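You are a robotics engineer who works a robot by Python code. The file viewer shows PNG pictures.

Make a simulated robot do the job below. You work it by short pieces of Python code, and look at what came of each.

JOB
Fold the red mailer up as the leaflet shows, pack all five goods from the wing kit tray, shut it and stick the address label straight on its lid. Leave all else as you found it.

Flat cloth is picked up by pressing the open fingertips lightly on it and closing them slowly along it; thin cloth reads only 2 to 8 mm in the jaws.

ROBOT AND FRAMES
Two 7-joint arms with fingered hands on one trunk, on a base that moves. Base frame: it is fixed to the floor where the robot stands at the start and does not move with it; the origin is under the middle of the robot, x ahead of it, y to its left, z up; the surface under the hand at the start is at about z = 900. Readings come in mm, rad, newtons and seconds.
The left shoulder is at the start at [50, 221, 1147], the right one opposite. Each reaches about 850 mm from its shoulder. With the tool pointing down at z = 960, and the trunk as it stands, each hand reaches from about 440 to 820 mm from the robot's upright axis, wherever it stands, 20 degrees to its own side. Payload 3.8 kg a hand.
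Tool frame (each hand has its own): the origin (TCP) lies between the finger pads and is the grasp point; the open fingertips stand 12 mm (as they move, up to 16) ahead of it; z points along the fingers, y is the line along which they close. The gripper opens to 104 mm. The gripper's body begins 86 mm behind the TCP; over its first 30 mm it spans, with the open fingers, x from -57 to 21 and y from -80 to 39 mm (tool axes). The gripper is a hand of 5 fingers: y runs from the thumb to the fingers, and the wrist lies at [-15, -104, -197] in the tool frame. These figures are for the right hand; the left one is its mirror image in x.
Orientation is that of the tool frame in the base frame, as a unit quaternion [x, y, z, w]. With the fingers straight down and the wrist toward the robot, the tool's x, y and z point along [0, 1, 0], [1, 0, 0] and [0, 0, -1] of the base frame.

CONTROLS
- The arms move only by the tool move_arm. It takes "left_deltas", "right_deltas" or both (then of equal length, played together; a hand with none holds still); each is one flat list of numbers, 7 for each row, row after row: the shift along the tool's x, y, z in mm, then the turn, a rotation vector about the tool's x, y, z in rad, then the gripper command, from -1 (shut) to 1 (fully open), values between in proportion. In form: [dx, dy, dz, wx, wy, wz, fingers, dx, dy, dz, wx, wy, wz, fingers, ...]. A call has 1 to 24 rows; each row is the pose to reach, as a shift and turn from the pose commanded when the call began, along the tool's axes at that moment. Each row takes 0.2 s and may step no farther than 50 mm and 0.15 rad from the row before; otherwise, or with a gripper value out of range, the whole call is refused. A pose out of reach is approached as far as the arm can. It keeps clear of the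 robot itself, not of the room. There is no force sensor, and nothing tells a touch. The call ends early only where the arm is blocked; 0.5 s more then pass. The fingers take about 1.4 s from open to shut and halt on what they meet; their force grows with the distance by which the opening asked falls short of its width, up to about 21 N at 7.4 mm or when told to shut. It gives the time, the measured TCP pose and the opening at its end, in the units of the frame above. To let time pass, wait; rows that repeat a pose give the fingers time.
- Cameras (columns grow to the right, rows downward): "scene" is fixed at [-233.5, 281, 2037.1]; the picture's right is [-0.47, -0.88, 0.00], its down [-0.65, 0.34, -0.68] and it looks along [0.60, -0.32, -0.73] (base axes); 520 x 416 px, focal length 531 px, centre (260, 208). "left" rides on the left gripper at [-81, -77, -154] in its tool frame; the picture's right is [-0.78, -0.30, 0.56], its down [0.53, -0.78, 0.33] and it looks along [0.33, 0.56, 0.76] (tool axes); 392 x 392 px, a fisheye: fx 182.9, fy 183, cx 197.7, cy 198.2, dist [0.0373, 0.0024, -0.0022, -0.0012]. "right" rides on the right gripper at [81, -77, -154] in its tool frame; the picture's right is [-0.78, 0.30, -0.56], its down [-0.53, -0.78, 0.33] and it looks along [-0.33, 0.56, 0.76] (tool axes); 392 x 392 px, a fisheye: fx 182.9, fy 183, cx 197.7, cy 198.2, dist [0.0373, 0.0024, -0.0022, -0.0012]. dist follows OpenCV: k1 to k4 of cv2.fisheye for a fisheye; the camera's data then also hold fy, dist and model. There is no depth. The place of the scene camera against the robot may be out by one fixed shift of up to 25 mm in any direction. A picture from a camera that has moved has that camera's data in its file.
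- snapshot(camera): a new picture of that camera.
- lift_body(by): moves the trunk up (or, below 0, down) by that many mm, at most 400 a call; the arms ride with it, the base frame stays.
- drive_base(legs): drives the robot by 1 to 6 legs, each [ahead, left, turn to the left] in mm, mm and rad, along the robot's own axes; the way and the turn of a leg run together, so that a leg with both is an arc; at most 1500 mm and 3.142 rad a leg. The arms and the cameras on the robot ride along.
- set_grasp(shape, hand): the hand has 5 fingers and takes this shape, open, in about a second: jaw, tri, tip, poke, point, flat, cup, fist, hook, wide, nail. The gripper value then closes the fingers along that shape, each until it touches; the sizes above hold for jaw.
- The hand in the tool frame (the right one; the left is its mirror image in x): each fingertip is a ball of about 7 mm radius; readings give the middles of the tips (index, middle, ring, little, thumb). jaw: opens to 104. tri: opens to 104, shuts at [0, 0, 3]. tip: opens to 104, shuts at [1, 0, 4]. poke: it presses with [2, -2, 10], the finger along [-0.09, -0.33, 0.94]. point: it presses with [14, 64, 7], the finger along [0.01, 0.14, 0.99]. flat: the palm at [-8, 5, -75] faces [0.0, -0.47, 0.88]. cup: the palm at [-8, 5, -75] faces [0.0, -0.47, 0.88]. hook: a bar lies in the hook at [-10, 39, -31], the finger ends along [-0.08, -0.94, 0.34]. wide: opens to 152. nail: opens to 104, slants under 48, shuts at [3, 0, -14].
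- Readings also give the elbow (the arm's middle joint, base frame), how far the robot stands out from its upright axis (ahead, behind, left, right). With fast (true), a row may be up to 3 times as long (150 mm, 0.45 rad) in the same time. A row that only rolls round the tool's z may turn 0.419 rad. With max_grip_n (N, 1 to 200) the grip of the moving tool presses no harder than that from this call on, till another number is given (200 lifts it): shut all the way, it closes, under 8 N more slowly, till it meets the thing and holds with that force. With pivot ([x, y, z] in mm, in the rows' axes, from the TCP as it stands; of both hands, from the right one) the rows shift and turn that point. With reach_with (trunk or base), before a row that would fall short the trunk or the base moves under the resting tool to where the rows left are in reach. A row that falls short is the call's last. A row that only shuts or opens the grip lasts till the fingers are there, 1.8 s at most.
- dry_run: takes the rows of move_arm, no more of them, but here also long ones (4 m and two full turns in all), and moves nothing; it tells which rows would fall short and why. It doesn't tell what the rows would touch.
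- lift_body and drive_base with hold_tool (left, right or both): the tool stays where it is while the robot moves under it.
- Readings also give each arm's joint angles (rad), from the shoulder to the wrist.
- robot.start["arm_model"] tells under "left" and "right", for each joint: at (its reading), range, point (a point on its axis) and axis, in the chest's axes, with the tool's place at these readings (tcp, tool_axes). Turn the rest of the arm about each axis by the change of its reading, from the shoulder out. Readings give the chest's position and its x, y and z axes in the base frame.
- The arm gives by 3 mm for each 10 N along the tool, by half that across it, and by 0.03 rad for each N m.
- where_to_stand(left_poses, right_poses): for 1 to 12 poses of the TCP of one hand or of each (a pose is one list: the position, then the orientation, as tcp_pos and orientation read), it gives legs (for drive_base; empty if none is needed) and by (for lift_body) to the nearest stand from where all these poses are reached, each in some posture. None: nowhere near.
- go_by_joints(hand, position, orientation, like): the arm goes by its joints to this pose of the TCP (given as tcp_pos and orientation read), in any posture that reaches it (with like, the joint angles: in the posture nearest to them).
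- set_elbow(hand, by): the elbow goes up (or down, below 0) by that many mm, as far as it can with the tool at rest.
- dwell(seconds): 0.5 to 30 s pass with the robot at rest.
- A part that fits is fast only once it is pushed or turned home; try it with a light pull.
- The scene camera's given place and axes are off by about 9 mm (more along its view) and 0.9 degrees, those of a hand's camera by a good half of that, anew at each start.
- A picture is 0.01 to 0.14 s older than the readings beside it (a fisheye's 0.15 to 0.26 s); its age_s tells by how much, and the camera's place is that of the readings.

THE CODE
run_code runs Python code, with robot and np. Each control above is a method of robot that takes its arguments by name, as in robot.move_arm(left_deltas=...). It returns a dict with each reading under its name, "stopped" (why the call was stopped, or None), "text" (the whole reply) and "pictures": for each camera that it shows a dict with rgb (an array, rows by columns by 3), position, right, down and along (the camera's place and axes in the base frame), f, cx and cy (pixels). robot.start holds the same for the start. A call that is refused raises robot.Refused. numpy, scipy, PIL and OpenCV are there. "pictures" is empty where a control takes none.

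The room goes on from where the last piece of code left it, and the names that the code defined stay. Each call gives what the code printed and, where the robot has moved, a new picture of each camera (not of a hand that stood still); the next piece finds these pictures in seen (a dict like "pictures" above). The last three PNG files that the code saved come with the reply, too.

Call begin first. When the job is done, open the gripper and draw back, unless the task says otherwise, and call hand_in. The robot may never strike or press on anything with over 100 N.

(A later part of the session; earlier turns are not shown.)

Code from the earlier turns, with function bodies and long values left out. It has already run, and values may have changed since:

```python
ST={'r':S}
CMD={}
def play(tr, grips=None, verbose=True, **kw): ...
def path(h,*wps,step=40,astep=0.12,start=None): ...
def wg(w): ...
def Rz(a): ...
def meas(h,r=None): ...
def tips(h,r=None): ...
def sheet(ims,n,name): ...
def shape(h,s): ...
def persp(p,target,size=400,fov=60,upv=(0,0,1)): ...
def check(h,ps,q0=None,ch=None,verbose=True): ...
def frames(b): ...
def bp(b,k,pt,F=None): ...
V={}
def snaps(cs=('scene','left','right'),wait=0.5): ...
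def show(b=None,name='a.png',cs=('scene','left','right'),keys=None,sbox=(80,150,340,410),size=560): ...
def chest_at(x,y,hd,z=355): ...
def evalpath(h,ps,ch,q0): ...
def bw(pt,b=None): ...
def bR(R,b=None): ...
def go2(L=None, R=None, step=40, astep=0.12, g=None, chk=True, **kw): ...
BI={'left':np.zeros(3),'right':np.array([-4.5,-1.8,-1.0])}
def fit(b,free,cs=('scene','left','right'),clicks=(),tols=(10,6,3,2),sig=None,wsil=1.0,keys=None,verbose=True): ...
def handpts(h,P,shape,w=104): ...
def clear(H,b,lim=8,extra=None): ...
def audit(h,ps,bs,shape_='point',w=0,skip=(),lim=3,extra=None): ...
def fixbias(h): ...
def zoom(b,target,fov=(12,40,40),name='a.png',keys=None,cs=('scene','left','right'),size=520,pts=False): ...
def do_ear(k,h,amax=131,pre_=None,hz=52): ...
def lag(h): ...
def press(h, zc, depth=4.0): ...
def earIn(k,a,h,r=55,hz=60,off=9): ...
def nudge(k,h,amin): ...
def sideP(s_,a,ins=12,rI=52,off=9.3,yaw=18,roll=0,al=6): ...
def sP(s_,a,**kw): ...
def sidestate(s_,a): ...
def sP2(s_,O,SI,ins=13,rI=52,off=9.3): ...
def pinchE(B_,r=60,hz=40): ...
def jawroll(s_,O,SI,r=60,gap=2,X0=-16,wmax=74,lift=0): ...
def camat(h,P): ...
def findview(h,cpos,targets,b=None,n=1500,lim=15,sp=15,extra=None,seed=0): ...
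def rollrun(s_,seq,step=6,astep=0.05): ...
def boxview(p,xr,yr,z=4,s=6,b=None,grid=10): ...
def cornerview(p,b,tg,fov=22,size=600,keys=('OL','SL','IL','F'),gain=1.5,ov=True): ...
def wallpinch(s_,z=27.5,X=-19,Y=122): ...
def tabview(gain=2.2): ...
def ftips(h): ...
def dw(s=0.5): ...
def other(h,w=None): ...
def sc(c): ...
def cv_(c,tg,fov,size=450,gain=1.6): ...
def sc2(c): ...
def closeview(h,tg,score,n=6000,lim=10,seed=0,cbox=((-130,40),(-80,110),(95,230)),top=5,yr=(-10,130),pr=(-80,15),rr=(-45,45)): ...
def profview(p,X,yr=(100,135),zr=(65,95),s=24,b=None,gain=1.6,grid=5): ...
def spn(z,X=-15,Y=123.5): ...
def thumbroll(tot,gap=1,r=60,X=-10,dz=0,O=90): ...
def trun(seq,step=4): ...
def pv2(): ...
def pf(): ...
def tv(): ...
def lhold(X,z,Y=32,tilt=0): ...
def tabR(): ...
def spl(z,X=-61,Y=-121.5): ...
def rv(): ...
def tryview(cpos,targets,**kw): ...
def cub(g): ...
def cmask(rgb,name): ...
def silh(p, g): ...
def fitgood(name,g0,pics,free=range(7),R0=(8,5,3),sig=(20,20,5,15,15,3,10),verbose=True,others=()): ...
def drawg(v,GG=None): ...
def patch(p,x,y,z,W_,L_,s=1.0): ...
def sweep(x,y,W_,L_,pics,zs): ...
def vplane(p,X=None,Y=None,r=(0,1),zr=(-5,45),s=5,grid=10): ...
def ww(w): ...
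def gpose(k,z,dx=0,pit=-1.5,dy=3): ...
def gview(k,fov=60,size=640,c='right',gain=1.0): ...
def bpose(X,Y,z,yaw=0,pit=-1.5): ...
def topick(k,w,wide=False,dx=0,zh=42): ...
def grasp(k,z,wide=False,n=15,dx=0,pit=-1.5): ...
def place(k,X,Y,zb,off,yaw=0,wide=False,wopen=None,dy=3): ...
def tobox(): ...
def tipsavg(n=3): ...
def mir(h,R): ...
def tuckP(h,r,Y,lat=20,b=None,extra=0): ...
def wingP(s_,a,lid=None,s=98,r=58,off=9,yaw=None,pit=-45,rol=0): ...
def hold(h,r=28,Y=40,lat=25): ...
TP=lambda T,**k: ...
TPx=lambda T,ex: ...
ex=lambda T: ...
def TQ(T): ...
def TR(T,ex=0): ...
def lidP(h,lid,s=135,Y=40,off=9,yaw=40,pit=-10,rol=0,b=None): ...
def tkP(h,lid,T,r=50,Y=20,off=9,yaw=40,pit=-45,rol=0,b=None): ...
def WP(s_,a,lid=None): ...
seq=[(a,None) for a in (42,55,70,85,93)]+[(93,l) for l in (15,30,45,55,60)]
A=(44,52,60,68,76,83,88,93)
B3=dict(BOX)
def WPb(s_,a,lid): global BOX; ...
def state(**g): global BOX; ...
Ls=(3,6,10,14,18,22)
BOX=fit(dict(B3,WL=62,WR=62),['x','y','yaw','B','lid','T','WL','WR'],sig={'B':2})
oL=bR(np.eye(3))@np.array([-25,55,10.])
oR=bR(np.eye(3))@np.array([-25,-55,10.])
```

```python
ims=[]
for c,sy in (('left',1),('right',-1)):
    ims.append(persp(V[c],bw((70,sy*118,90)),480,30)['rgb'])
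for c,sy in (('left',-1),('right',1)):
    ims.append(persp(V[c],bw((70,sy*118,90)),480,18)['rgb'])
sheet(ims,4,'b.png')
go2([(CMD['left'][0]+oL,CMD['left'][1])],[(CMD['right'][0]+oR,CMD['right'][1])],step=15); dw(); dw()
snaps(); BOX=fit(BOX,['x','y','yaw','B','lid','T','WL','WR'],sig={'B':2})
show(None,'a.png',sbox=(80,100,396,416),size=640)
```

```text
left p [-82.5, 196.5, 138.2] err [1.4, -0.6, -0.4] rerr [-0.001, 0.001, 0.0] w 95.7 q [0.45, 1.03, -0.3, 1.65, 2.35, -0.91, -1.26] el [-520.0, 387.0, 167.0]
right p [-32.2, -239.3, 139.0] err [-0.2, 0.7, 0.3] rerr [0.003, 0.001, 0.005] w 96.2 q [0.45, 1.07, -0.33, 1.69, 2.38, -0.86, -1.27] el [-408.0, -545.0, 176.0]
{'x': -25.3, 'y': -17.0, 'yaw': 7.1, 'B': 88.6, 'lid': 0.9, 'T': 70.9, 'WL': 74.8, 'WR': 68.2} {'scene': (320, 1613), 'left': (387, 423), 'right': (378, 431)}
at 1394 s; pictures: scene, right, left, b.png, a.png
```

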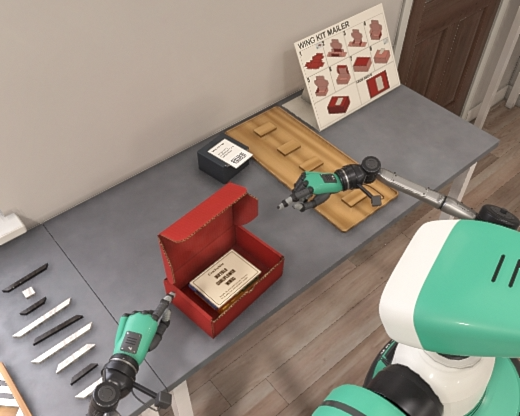

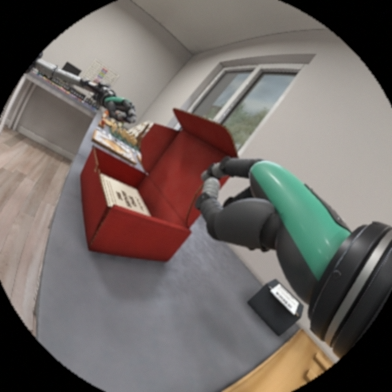

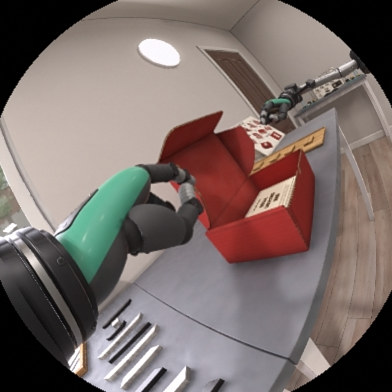

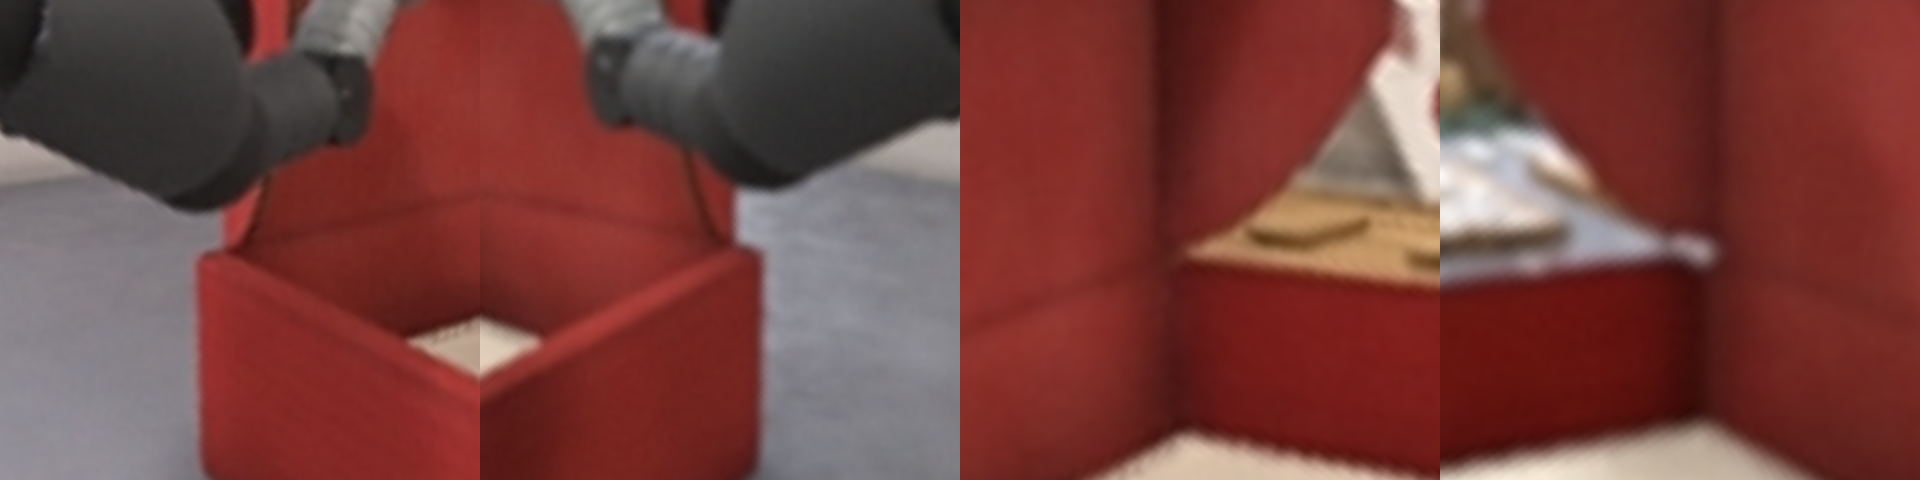

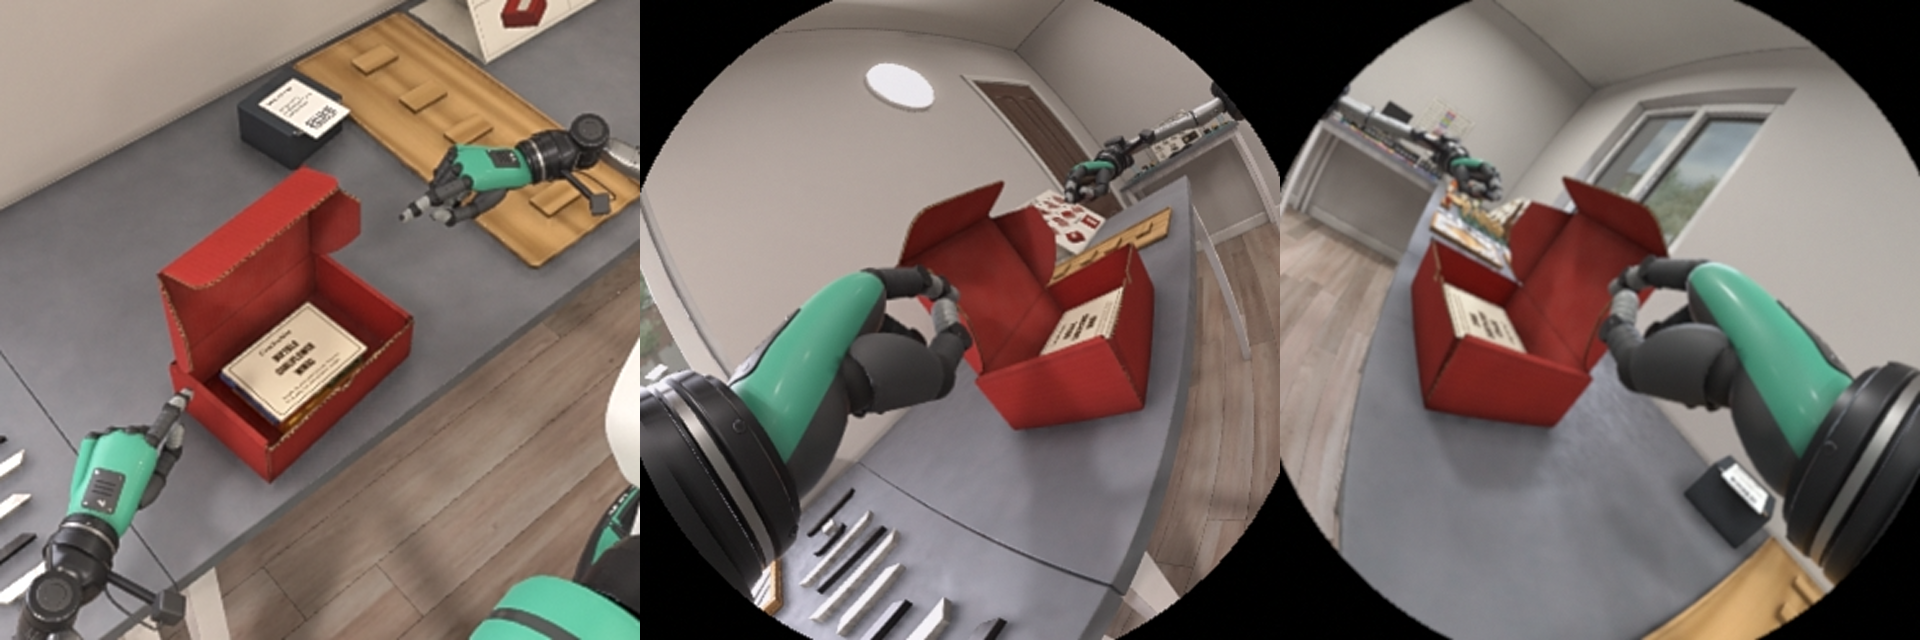

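```python
shape('left','jaw'); shape('right','jaw')
play({'left':[CMD['left']],'right':[CMD['right']]},{'left':wg(52),'right':wg(52)}); dw()
TT={}
for h in ('left','right'):
    p,R=meas(h); TT[h]=(np.array(tips(h))-p)@R; print(h,np.round(TT[h],1).tolist(),ST['r'][h+'_width'])
def cornerP(s_,lid,a=94,st=108,r=46,si=132,gap=0,out=0,tilt=10,b=None):
    h='left' if s_=='L' else 'right'; sy=1 if s_=='L' else -1
    bb=dict(b or BOX,lid=lid,**{'W'+s_:a}); F=frames(bb); Rl,tl=F['lid']
    th=bp(bb,'W'+s_,(162+st,sy*(114.5+r),-9),F); ct=TT[h][0]-TT[h][4]; L=np.linalg.norm(ct)
    tl_=(th-tl)@Rl; dx=162+si-tl_[0]; dz=-9-gap-tl_[2]; dy=-sy*np.sqrt(max(L*L-dx*dx-dz*dz,1))
    c=Rl@np.array([dx,dy,dz]); zd=Rl@np.array([-np.sin(np.radians(tilt)),-sy*np.cos(np.radians(tilt)),0])
    def fr(c,z):
        e1=c/np.linalg.norm(c); e2=z-e1*(z@e1); e2/=np.linalg.norm(e2); return np.c_[e1,e2,np.cross(e1,e2)]
    R=fr(c,zd)@fr(ct,np.array([0,0,1.])).T
    return (th-R@TT[h][4]+Rl@np.array([0,sy*out,0])-BI[h],R),bb
P,bb=cornerP('R',0)
Rl,tl=frames(bb)['lid']; print(np.round((TT['right']@P[1].T+P[0]+BI['right']-tl)@Rl-[162,0,0],1)); print(np.round(Rz(-BOX['yaw'])@P[1],2))
for d in (460,500,560):
    c=bw((-d,0,0)); ch=chest_at(c[0],c[1],BOX['yaw'],310)
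    print(d,[round(float(evalpath('right',[cornerP('R',0,out=50,tilt=t)[0]]+[cornerP('R',l,tilt=t)[0] for l in (0,15,30,45,60)]+[cornerP('R',60,out=50,tilt=t)[0]],ch,np.array(ST['r']['right_joint angles']))),2) for t in (-10,0,10,25,40)])
```

```text
left p [-82.7, 196.4, 138.3] err [1.2, -0.7, -0.3] rerr [-0.004, 0.001, 0.001] w 51.9 q [0.45, 1.03, -0.3, 1.65, 2.35, -0.91, -1.26] el [-520.0, 385.0, 168.0]
right p [-32.3, -239.1, 139.2] err [-0.3, 0.8, 0.5] rerr [0.003, 0.001, 0.005] w 52.8 q [0.45, 1.07, -0.33, 1.69, 2.38, -0.86, -1.27] el [-406.0, -545.0, 177.0]
left [[-5.6, 32.8, 4.1], [10.7, 32.7, 3.0], [26.6, 34.5, 0.1], [42.9, 35.1, -12.3], [-0.5, -33.6, 3.4]] 51.8
right [[6.0, 32.7, 4.6], [-11.2, 33.2, 4.7], [-28.3, 33.3, 0.9], [-42.8, 35.2, -12.5], [0.1, -33.6, 3.7]] 52.5
[[ 132.   -92.5   -9. ]
 [ 116.5  -95.4  -15.9]
 [ 102.3 -102.1  -23.7]
 [  93.9 -116.2  -34.9]
 [ 108.  -120.3   46.5]]
[[-0.36  0.88 -0.31]
 [ 0.19  0.39  0.9 ]
 [ 0.91  0.26 -0.31]]
460 [0.3, 0.43, 0.57, 0.54, 0.36]
500 [0.26, 0.41, 0.55, 0.69, 0.51]
560 [-0.29, -0.05, 0.51, 0.67, 0.73]
at 1398 s; pictures: scene, right, left
```

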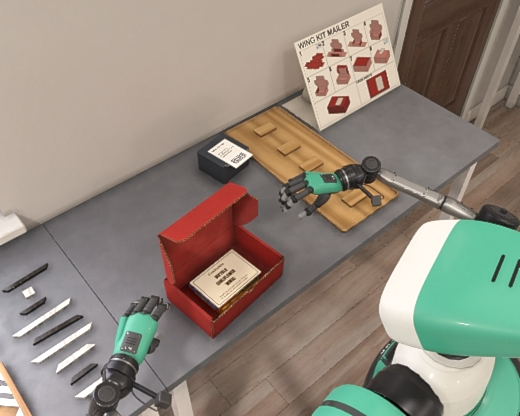

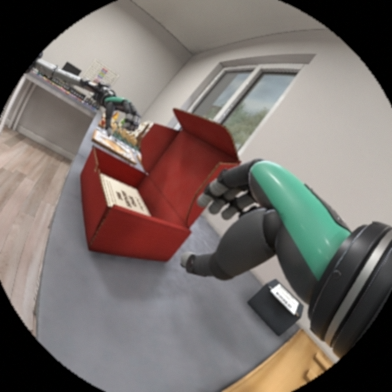

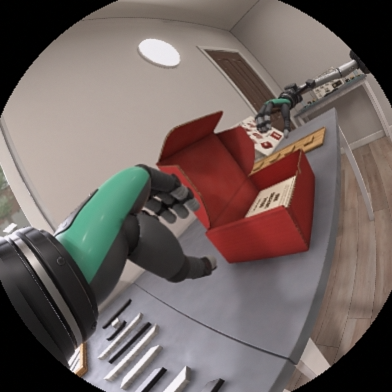

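```python
B4=dict(BOX); BI['left']=np.zeros(3); BI['right']=np.zeros(3)
CP=lambda s_,l,**k: cornerP(s_,l,tilt=22,b=B4,**k)
for s_,h in (('L','left'),('R','right')):
    L0=B4['lid']
    tr=path(h,CP(s_,L0,out=75,gap=4)[0],CP(s_,L0,out=35,gap=4)[0],step=12)
    check(h,tr+[CP(s_,l)[0] for l in (0,15,30,45,60)])
    audit(h,tr,[BOX]*len(tr),'jaw',52)
    Ls=(1,15,30,45,55,60)
    try: audit(h,[CP(s_,l)[0] for l in Ls],[CP(s_,l)[1] for l in Ls],'jaw',52)
    except Exception as e: print(e)
go2([CP('L',L0,out=75,gap=4)[0],CP('L',L0,out=35,gap=4)[0]],[CP('R',L0,out=75,gap=4)[0],CP('R',L0,out=35,gap=4)[0]],step=20)
for i in range(2): fixbias('left'); fixbias('right')
snaps(); BOX=fit(BOX,['x','y','yaw','B','lid','T','WL','WR'],sig={'B':2})
show(BOX,'a.png',sbox=(80,100,396,416),size=640)
```

```text
check left True margin,joint,row (0.45, 5, 19) q end [0.44, 0.64, -0.31, 1.57, 2.41, -0.94, -1.47]
  audit left {}
  audit left {'index-lid': 0.4, 'index-WL': 5.5, 'middle-lid': 7.7, 'thumb-WL': 1.7, 'thumb-FL': 8.4, 'thumb-OL': 7.9, 'thumb-SL': 6.4, 'thumb-IL': 6.5}
audit
  check right True margin,joint,row (0.43, 5, 19) q end [0.44, 0.65, -0.34, 1.58, 2.44, -0.9, -1.48]
  audit right {}
  audit right {'index-lid': 0.8, 'index-WR': 5.8, 'middle-lid': 7.9, 'thumb-WR': 1.8, 'thumb-FR': 8.5, 'thumb-OR': 7.8, 'thumb-SR': 6.8, 'thumb-IR': 6.9}
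audit
left p [24.1, 140.7, 202.0] err [-1.0, -0.4, -0.2] rerr [-0.001, -0.001, 0.003] w 52.2 q [1.04, 0.77, -0.74, 1.22, 2.26, -0.9, -0.15] el [-402.0, 344.0, 195.0]
right p [62.2, -158.7, 203.6] err [-0.1, -0.2, 1.3] rerr [-0.0, -0.002, 0.001] w 52.4 q [1.07, 0.78, -0.79, 1.24, 2.28, -0.86, -0.13] el [-299.0, -471.0, 199.0]
  bias left [-0.42 -0.2  -0.46]
  bias right [ 0.03 -0.35  0.9 ]
  bias left [-0.63 -0.31 -0.52]
  bias right [ 0.04 -0.45  1.17]
{'x': -27.0, 'y': -17.0, 'yaw': 7.3, 'B': 88.3, 'lid': 0.8, 'T': 74.8, 'WL': 70.9, 'WR': 71.7} {'scene': (317, 1470), 'left': (414, 476), 'right': (426, 531)}
at 1404 s; pictures: scene, right, left, a.png
```

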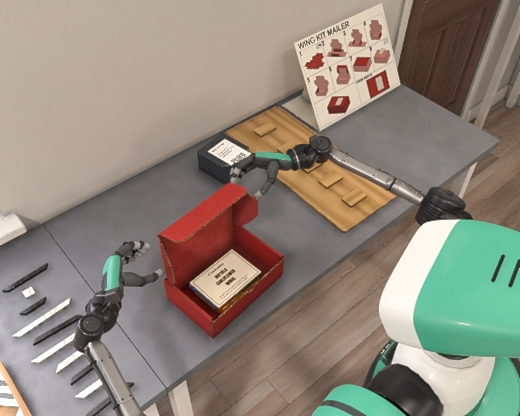

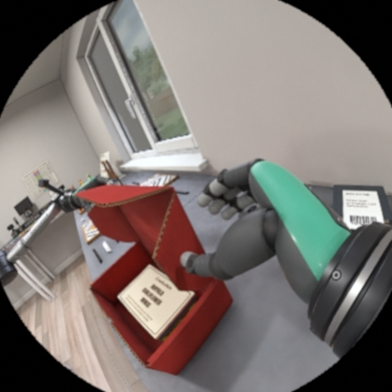

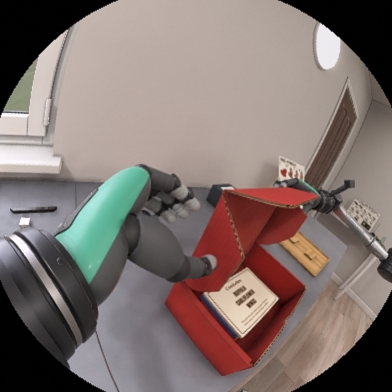

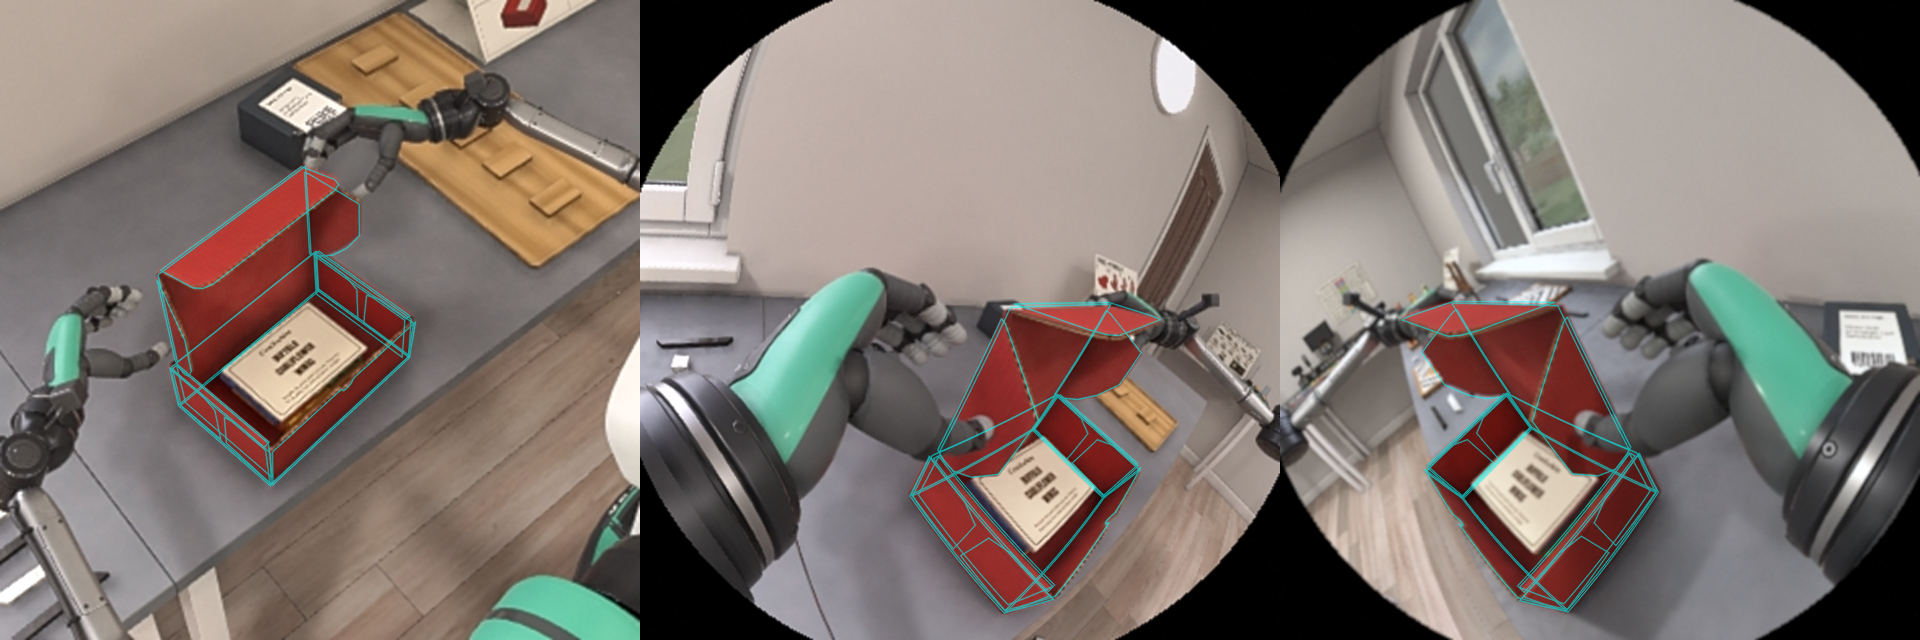

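```python
def cstate(**g):
    global BOX
    dw(); snaps(); BOX.update(g); BOX=fit(BOX,['x','y','yaw','B','lid','T','WL','WR'],sig={'B':2})
    for s_,h in (('L','left'),('R','right')):
        F=frames(BOX); R_,t_=F['W'+s_]; Rl,tl=F['lid']; T_=tips(h); o=[162,(114.5 if s_=='L' else -114.5),0]
        print(h,'thumb',np.round((T_[4]-t_)@R_-o,1),'index',np.round((T_[0]-tl)@Rl-o,1),'lag',np.round(lag(h)-BI[h],1))
    show(BOX,'a.png',sbox=(80,100,396,416),size=640)
B4['x']=-26
sq=[(L0,dict(out=o,gap=4)) for o in (24,16,10,5,0)]
go2([CP('L',l,**k)[0] for l,k in sq],[CP('R',l,**k)[0] for l,k in sq],step=8); cstate(WL=93,WR=93)
Ls=(3,6,9,12)
go2([CP('L',l)[0] for l in Ls],[CP('R',l)[0] for l in Ls],step=8); cstate(lid=11)
```

```text
left p [29.2, 105.8, 203.5] err [-0.2, -0.9, 0.8] rerr [-0.005, 0.0, 0.001] w 51.3 q [1.05, 0.73, -0.76, 1.26, 2.2, -0.83, -0.09] el [-392.0, 337.0, 195.0]
right p [57.8, -122.4, 202.0] err [0.5, 0.9, 0.9] rerr [0.002, -0.004, 0.002] w 52.2 q [1.07, 0.74, -0.82, 1.29, 2.23, -0.78, -0.08] el [-290.0, -459.0, 198.0]
{'x': -27.2, 'y': -16.3, 'yaw': 6.8, 'B': 87.8, 'lid': 0.3, 'T': 75.9, 'WL': 92.4, 'WR': 95.4} {'scene': (313, 1431), 'left': (448, 547), 'right': (464, 631)}
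left thumb [108.   48.9  -6.4] index [133.5 -13.1  -9.9] lag [ 0.7 -0.5  1.2]
right thumb [106.3 -47.   -9.6] index [131.9  12.9 -11. ] lag [ 0.7  1.5 -0.5]
left p [5.9, 98.4, 197.6] err [-0.3, -0.1, -0.3] rerr [0.0, 0.002, 0.002] w 52.5 q [1.01, 0.72, -0.71, 1.28, 2.24, -0.93, -0.38] el [-396.0, 338.0, 185.0]
right p [32.6, -120.6, 197.5] err [-0.1, 0.4, 1.1] rerr [-0.005, -0.002, 0.001] w 52.8 q [1.02, 0.73, -0.74, 1.31, 2.24, -0.9, -0.35] el [-295.0, -457.0, 188.0]
{'x': -27.6, 'y': -15.8, 'yaw': 6.9, 'B': 89.7, 'lid': 8.8, 'T': 75.5, 'WL': 91.9, 'WR': 93.9} {'scene': (312, 1480), 'left': (443, 540), 'right': (421, 588)}
left thumb [106.   48.   -6.7] index [131.8 -22.8  -7.9] lag [0.4 0.2 0.1]
right thumb [106.  -46.6  -9.2] index [131.8  20.6  -8.8] lag [0.  0.9 0.3]
at 1412 s; pictures: scene, right, left, a.png
```

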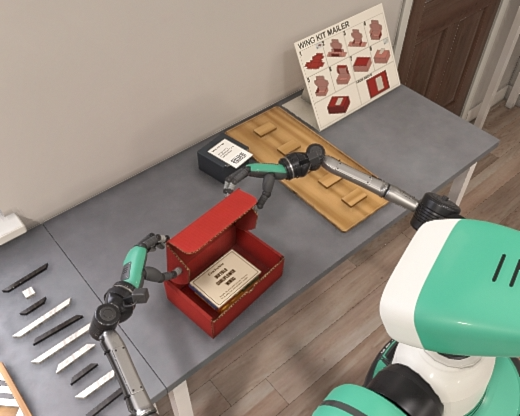

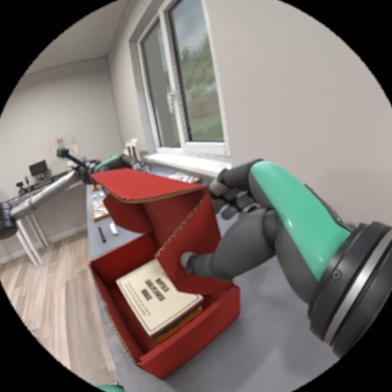

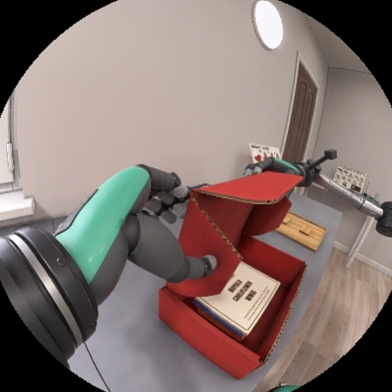

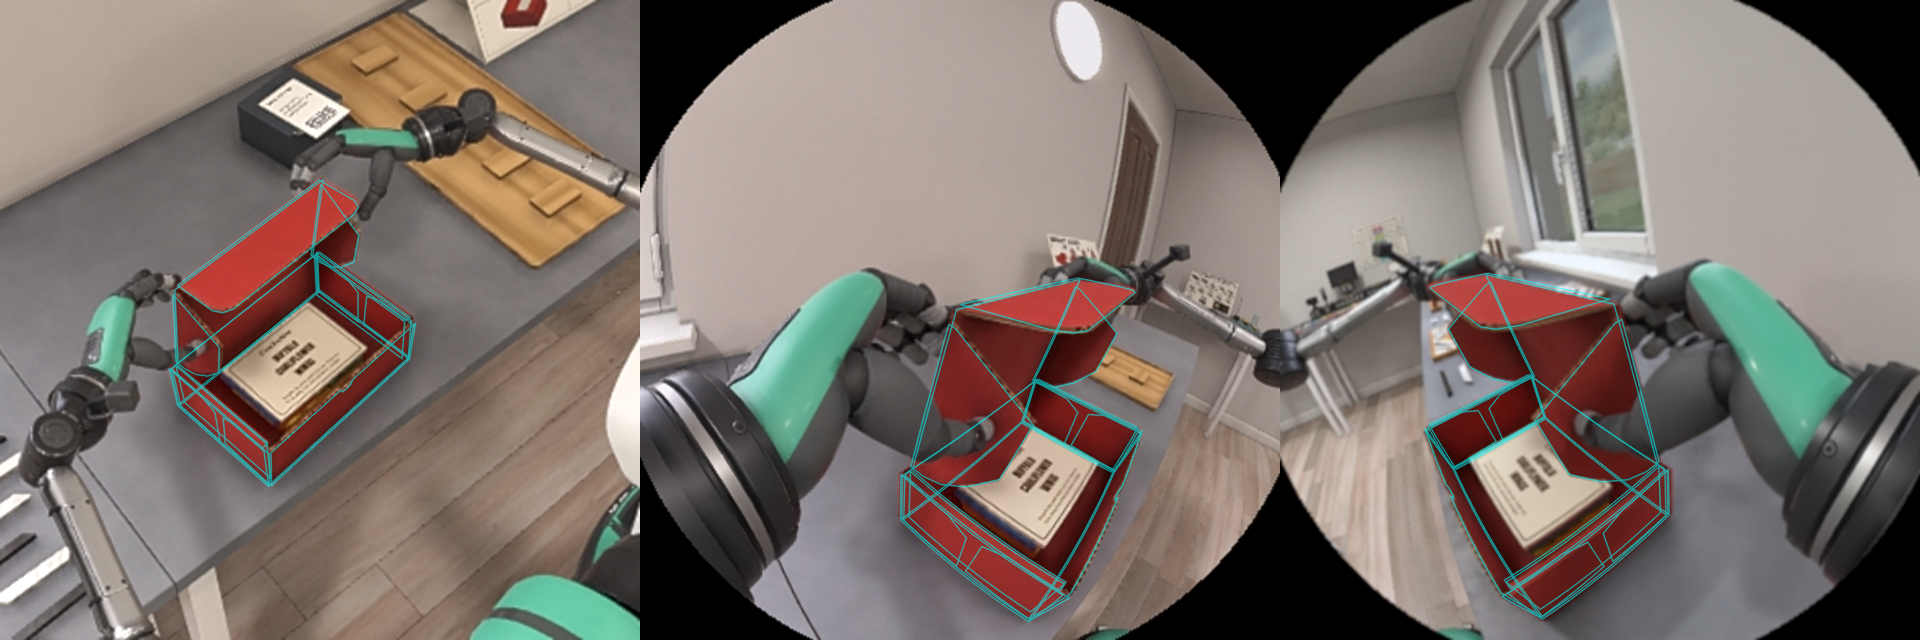

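```python
def cgo(Ls,**k):
    for l in Ls:
        go2([CP('L',l,**k)[0]],[CP('R',l,**k)[0]],step=10,verbose=False)
        e=[lag(h)-BI[h] for h in ('left','right')]; print(l,np.round(e[0],1),np.round(e[1],1))
        if max(np.linalg.norm(x) for x in e)>4.5: print('catch?'); break
cgo((15,18,21,24,27)); cstate(lid=24)
```

```text
15 [ 0.8  1.7 -0.5] [-0.1  0.6  0.3]
18 [ 1.7  1.  -0.4] [ 1.3  0.5 -0.8]
21 [ 0.6  0.7 -0.2] [0.8 0.5 0.7]
24 [ 2.2  1.9 -0.2] [1.  0.6 0.8]
27 [2.  0.5 0.9] [-0.5  0.5  1.7]
{'x': -27.6, 'y': -17.3, 'yaw': 7.3, 'B': 90.8, 'lid': 21.7, 'T': 76.7, 'WL': 92.3, 'WR': 94.3} {'scene': (305, 1516), 'left': (478, 560), 'right': (435, 614)}
left thumb [103.   44.3  -8.6] index [130.3 -23.2  -8.9] lag [1.9 0.8 1.1]
right thumb [105.7 -49.   -8.1] index [132.1  21.8  -5.9] lag [-0.7  0.8  1.4]
at 1422 s; pictures: scene, right, left, a.png
```

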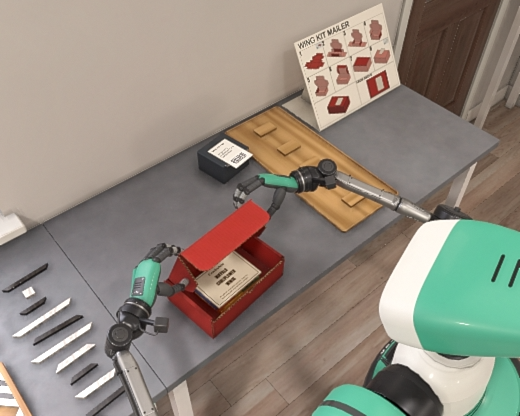

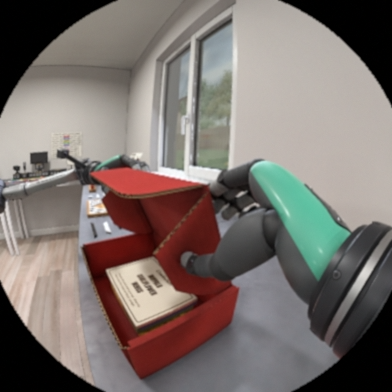

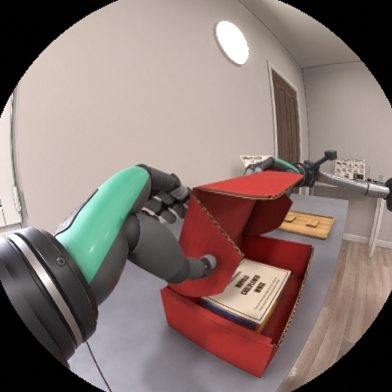

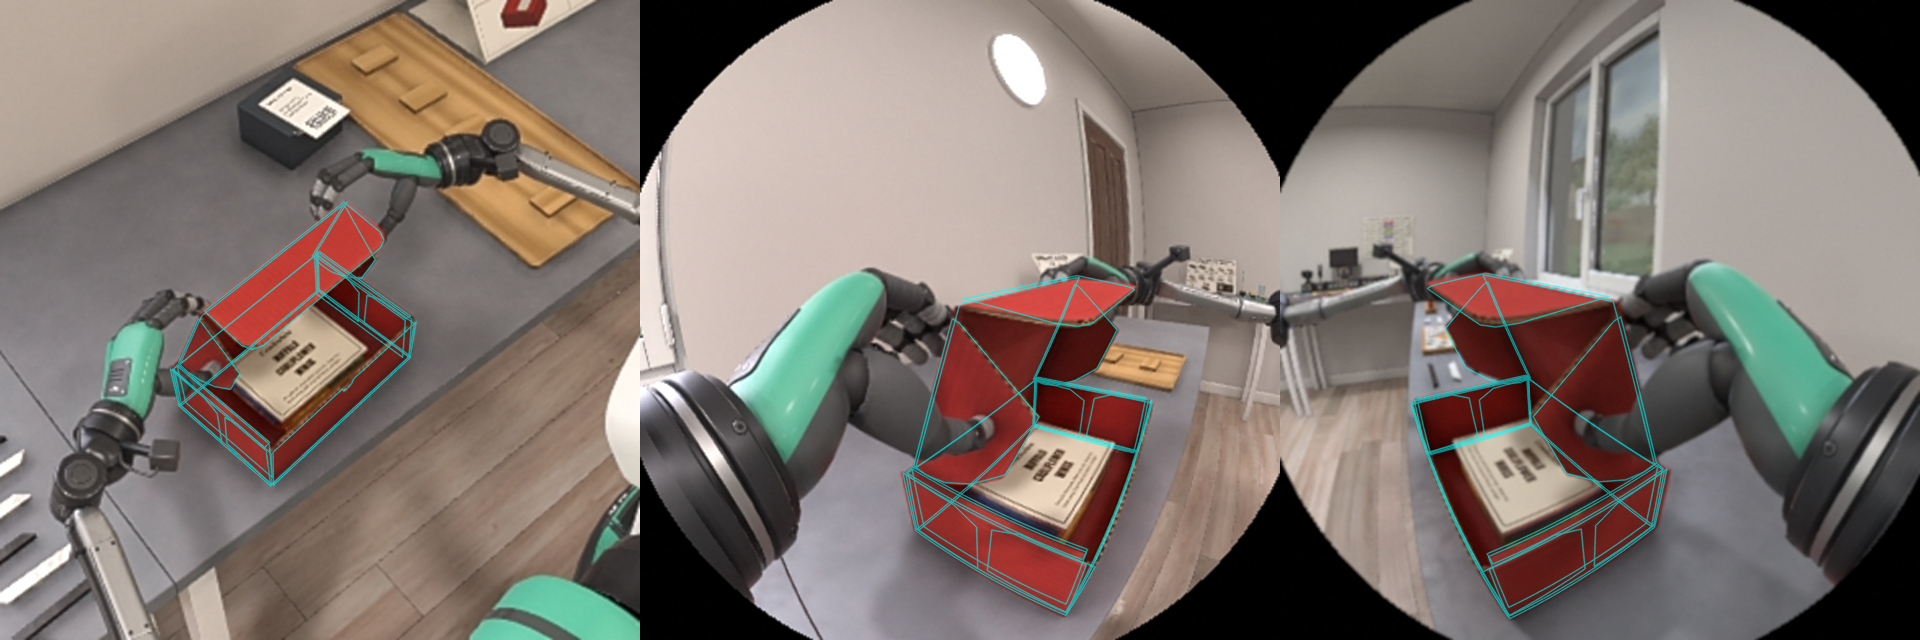

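```python
cgo((30,33,36,39,42,45,48)); cstate(lid=43)
```

```text
30 [2.  1.4 0.1] [ 0.1  0.9 -0.4]
33 [1.7 0.1 0.7] [ 0.   0.6 -0.5]
36 [2.2 0.8 0.2] [-0.4  0.9  0.2]
39 [ 1.7  1.1 -0.1] [-0.1  1.1  0.3]
42 [1.3 0.3 1.1] [-0.7  0.1  0.3]
45 [ 0.6 -0.   0.3] [-0.1  1.1 -0.8]
48 [ 0.5 -0.3 -0.2] [-1.2  2.5 -0.6]
{'x': -26.4, 'y': -16.9, 'yaw': 6.8, 'B': 92.5, 'lid': 41.6, 'T': 75.8, 'WL': 99.0, 'WR': 94.2} {'scene': (263, 1494), 'left': (446, 566), 'right': (416, 481)}
left thumb [101.2  46.3 -13.4] index [128.4 -22.9  -7.1] lag [ 0.5 -0.3 -0.4]
right thumb [102.1 -47.1  -8.2] index [127.4  24.3  -7.1] lag [-1.1  2.5 -0.7]
at 1437 s; pictures: scene, right, left, a.png
```

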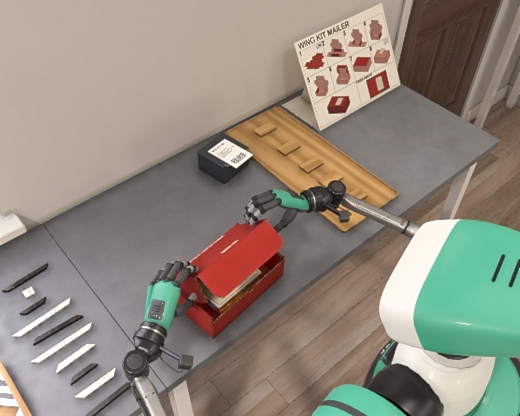

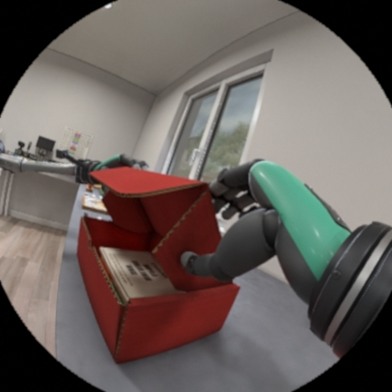

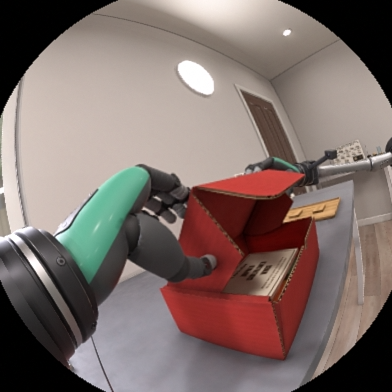

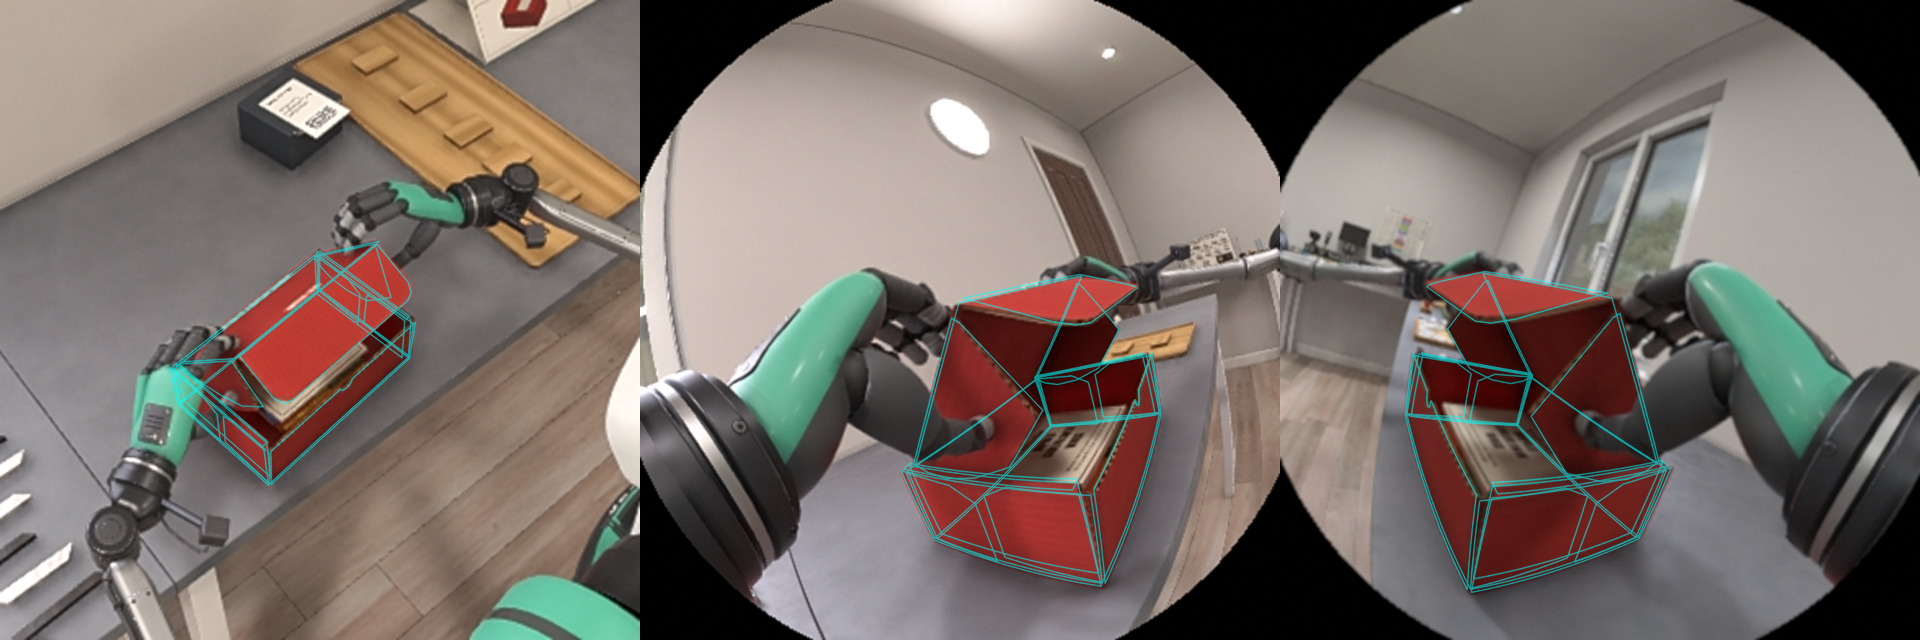

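```python
cgo((51,54,57,60),a=92,st=110,r=43,si=134); dw(); dw()
k=dict(a=92,st=110,r=43,si=134)
sq=[(60,6),(58,10),(54,12),(50,13),(46,14)]
for l,o in sq:
    go2([CP('L',l,out=o,**k)[0]],[CP('R',l,out=o,**k)[0]],step=10,verbose=False)
cstate(lid=48,WL=89,WR=89)
```

```text
51 [1.1 0.5 0.1] [ 0.   0.7 -0.4]
54 [ 1.5 -1.8  0.1] [-1.   1.2 -1.3]
57 [-0.6 -0.9 -0.2] [-1.3  1.7 -2.2]
60 [ 0.6 -1.6  1.1] [-1.2  1.8 -2.5]
{'x': -26.0, 'y': -18.2, 'yaw': 7.2, 'B': 93.7, 'lid': 47.1, 'T': 74.3, 'WL': 95.9, 'WR': 89.9} {'scene': (228, 1424), 'left': (398, 551), 'right': (403, 540)}
left thumb [107.   23.4 -25.2] index [126.7 -11.7 -28.2] lag [ 0.7 -1.1  0.2]
right thumb [109.9 -27.4 -18.3] index [128.   14.7 -27.1] lag [-1.1  2.1 -1. ]
at 1451 s; pictures: scene, right, left, a.png
```

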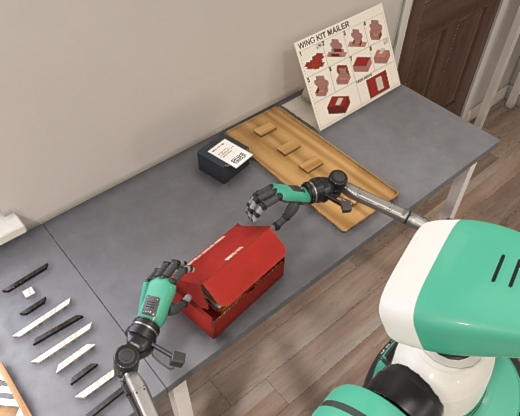

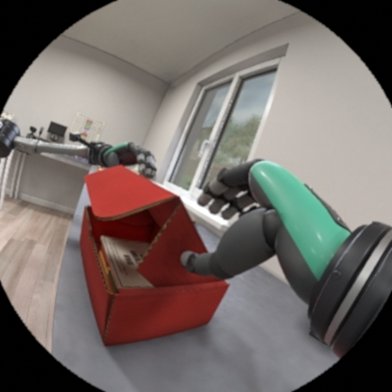

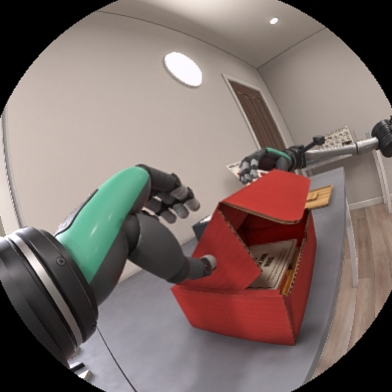

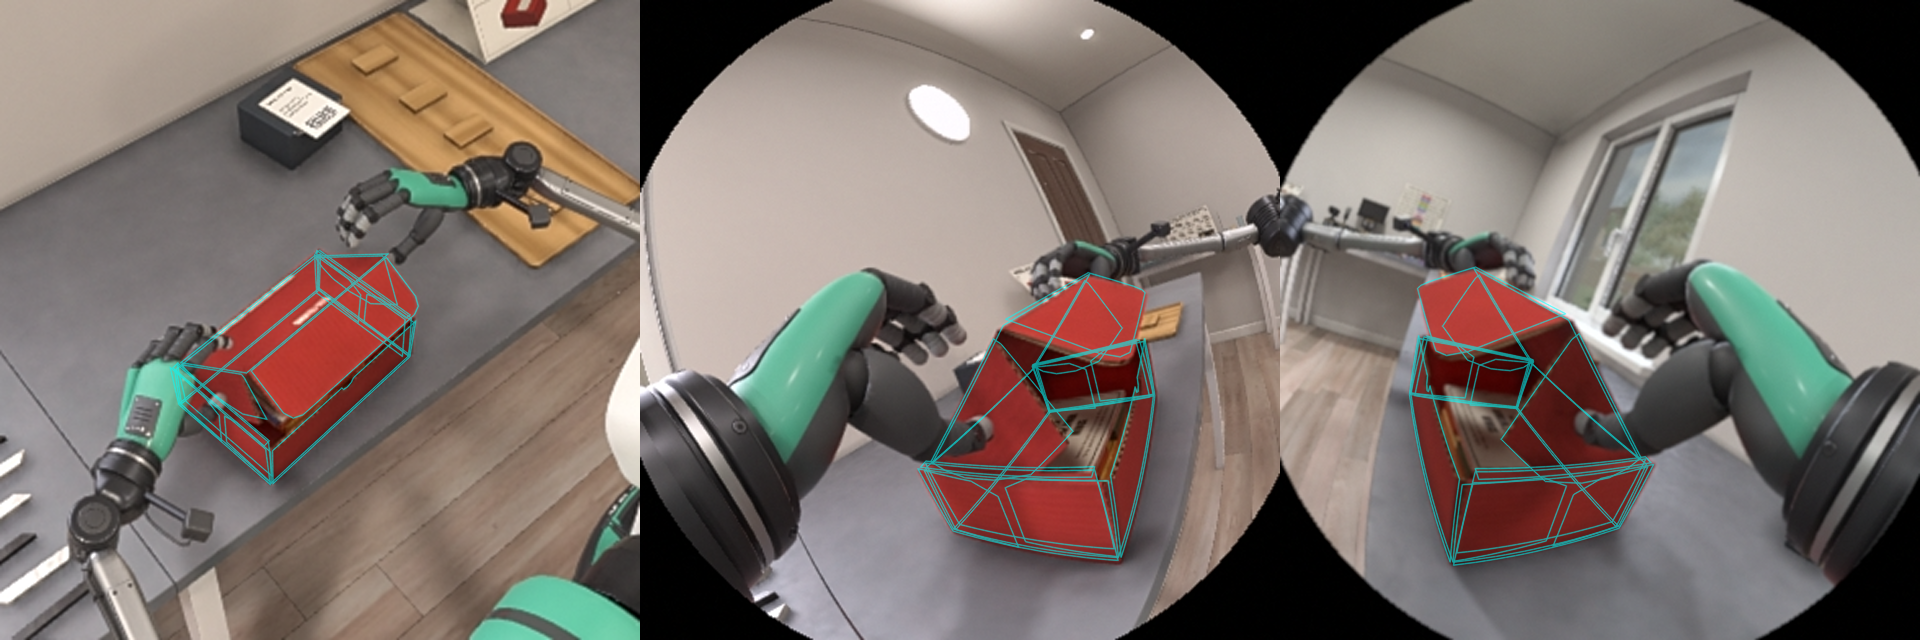

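```python
go2([CP('L',44,out=80,**k)[0]],[CP('R',44,out=80,**k)[0]],step=20)
shape('left','point'); shape('right','point'); dw(); snaps()
b=fit(dict(BOX,WL=88.5,WR=88.5),['x','y','yaw','B','F','lid','T'],sig={'B':2,'F':2},keys=['base','F','B','lid','T','OL','OR','SL','SR'])
show(b,'a.png',sbox=(130,190,330,390),size=640,keys=['base','F','B','lid','T','OL','OR'])
zoom(None,bw((-70,0,100)),(14,50,50),'b.png',size=640)
F=frames(b); inv=lambda p:Rz(-b['yaw'])@(p-[b['x'],b['y'],0])
print('hinge',inv(bp(b,'B',(162,0))),'crease',inv(bp(b,'lid',(323.5,0))),'tip',inv(bp(b,'T',(396.5,0))),'F top',inv(bp(b,'F',(-163,0))))
```

```text
left p [-55.2, 168.4, 163.6] err [2.8, -1.5, 0.3] rerr [-0.001, -0.005, 0.003] w 51.7 q [0.63, 0.82, -0.36, 1.43, 2.39, -1.06, -1.12] el [-467.0, 354.0, 146.0]
right p [-12.7, -206.3, 162.6] err [-0.5, -0.5, 0.8] rerr [0.001, -0.003, -0.0] w 51.7 q [0.63, 0.85, -0.4, 1.47, 2.43, -1.01, -1.12] el [-364.0, -498.0, 145.0]
{'x': -27.8, 'y': -16.3, 'yaw': 7.1, 'B': 91.2, 'F': 87.5, 'lid': 49.3, 'T': 72.4} {'scene': (241, 1436), 'left': (299, 361), 'right': (295, 370)}
hinge [79.79 -0.   82.98] crease [-44.92  -0.   185.58] tip [-106.2    -0.    145.91] F top [-84.99  -0.    83.93]
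at 1456 s; pictures: scene, right, left, a.png, b.png
```

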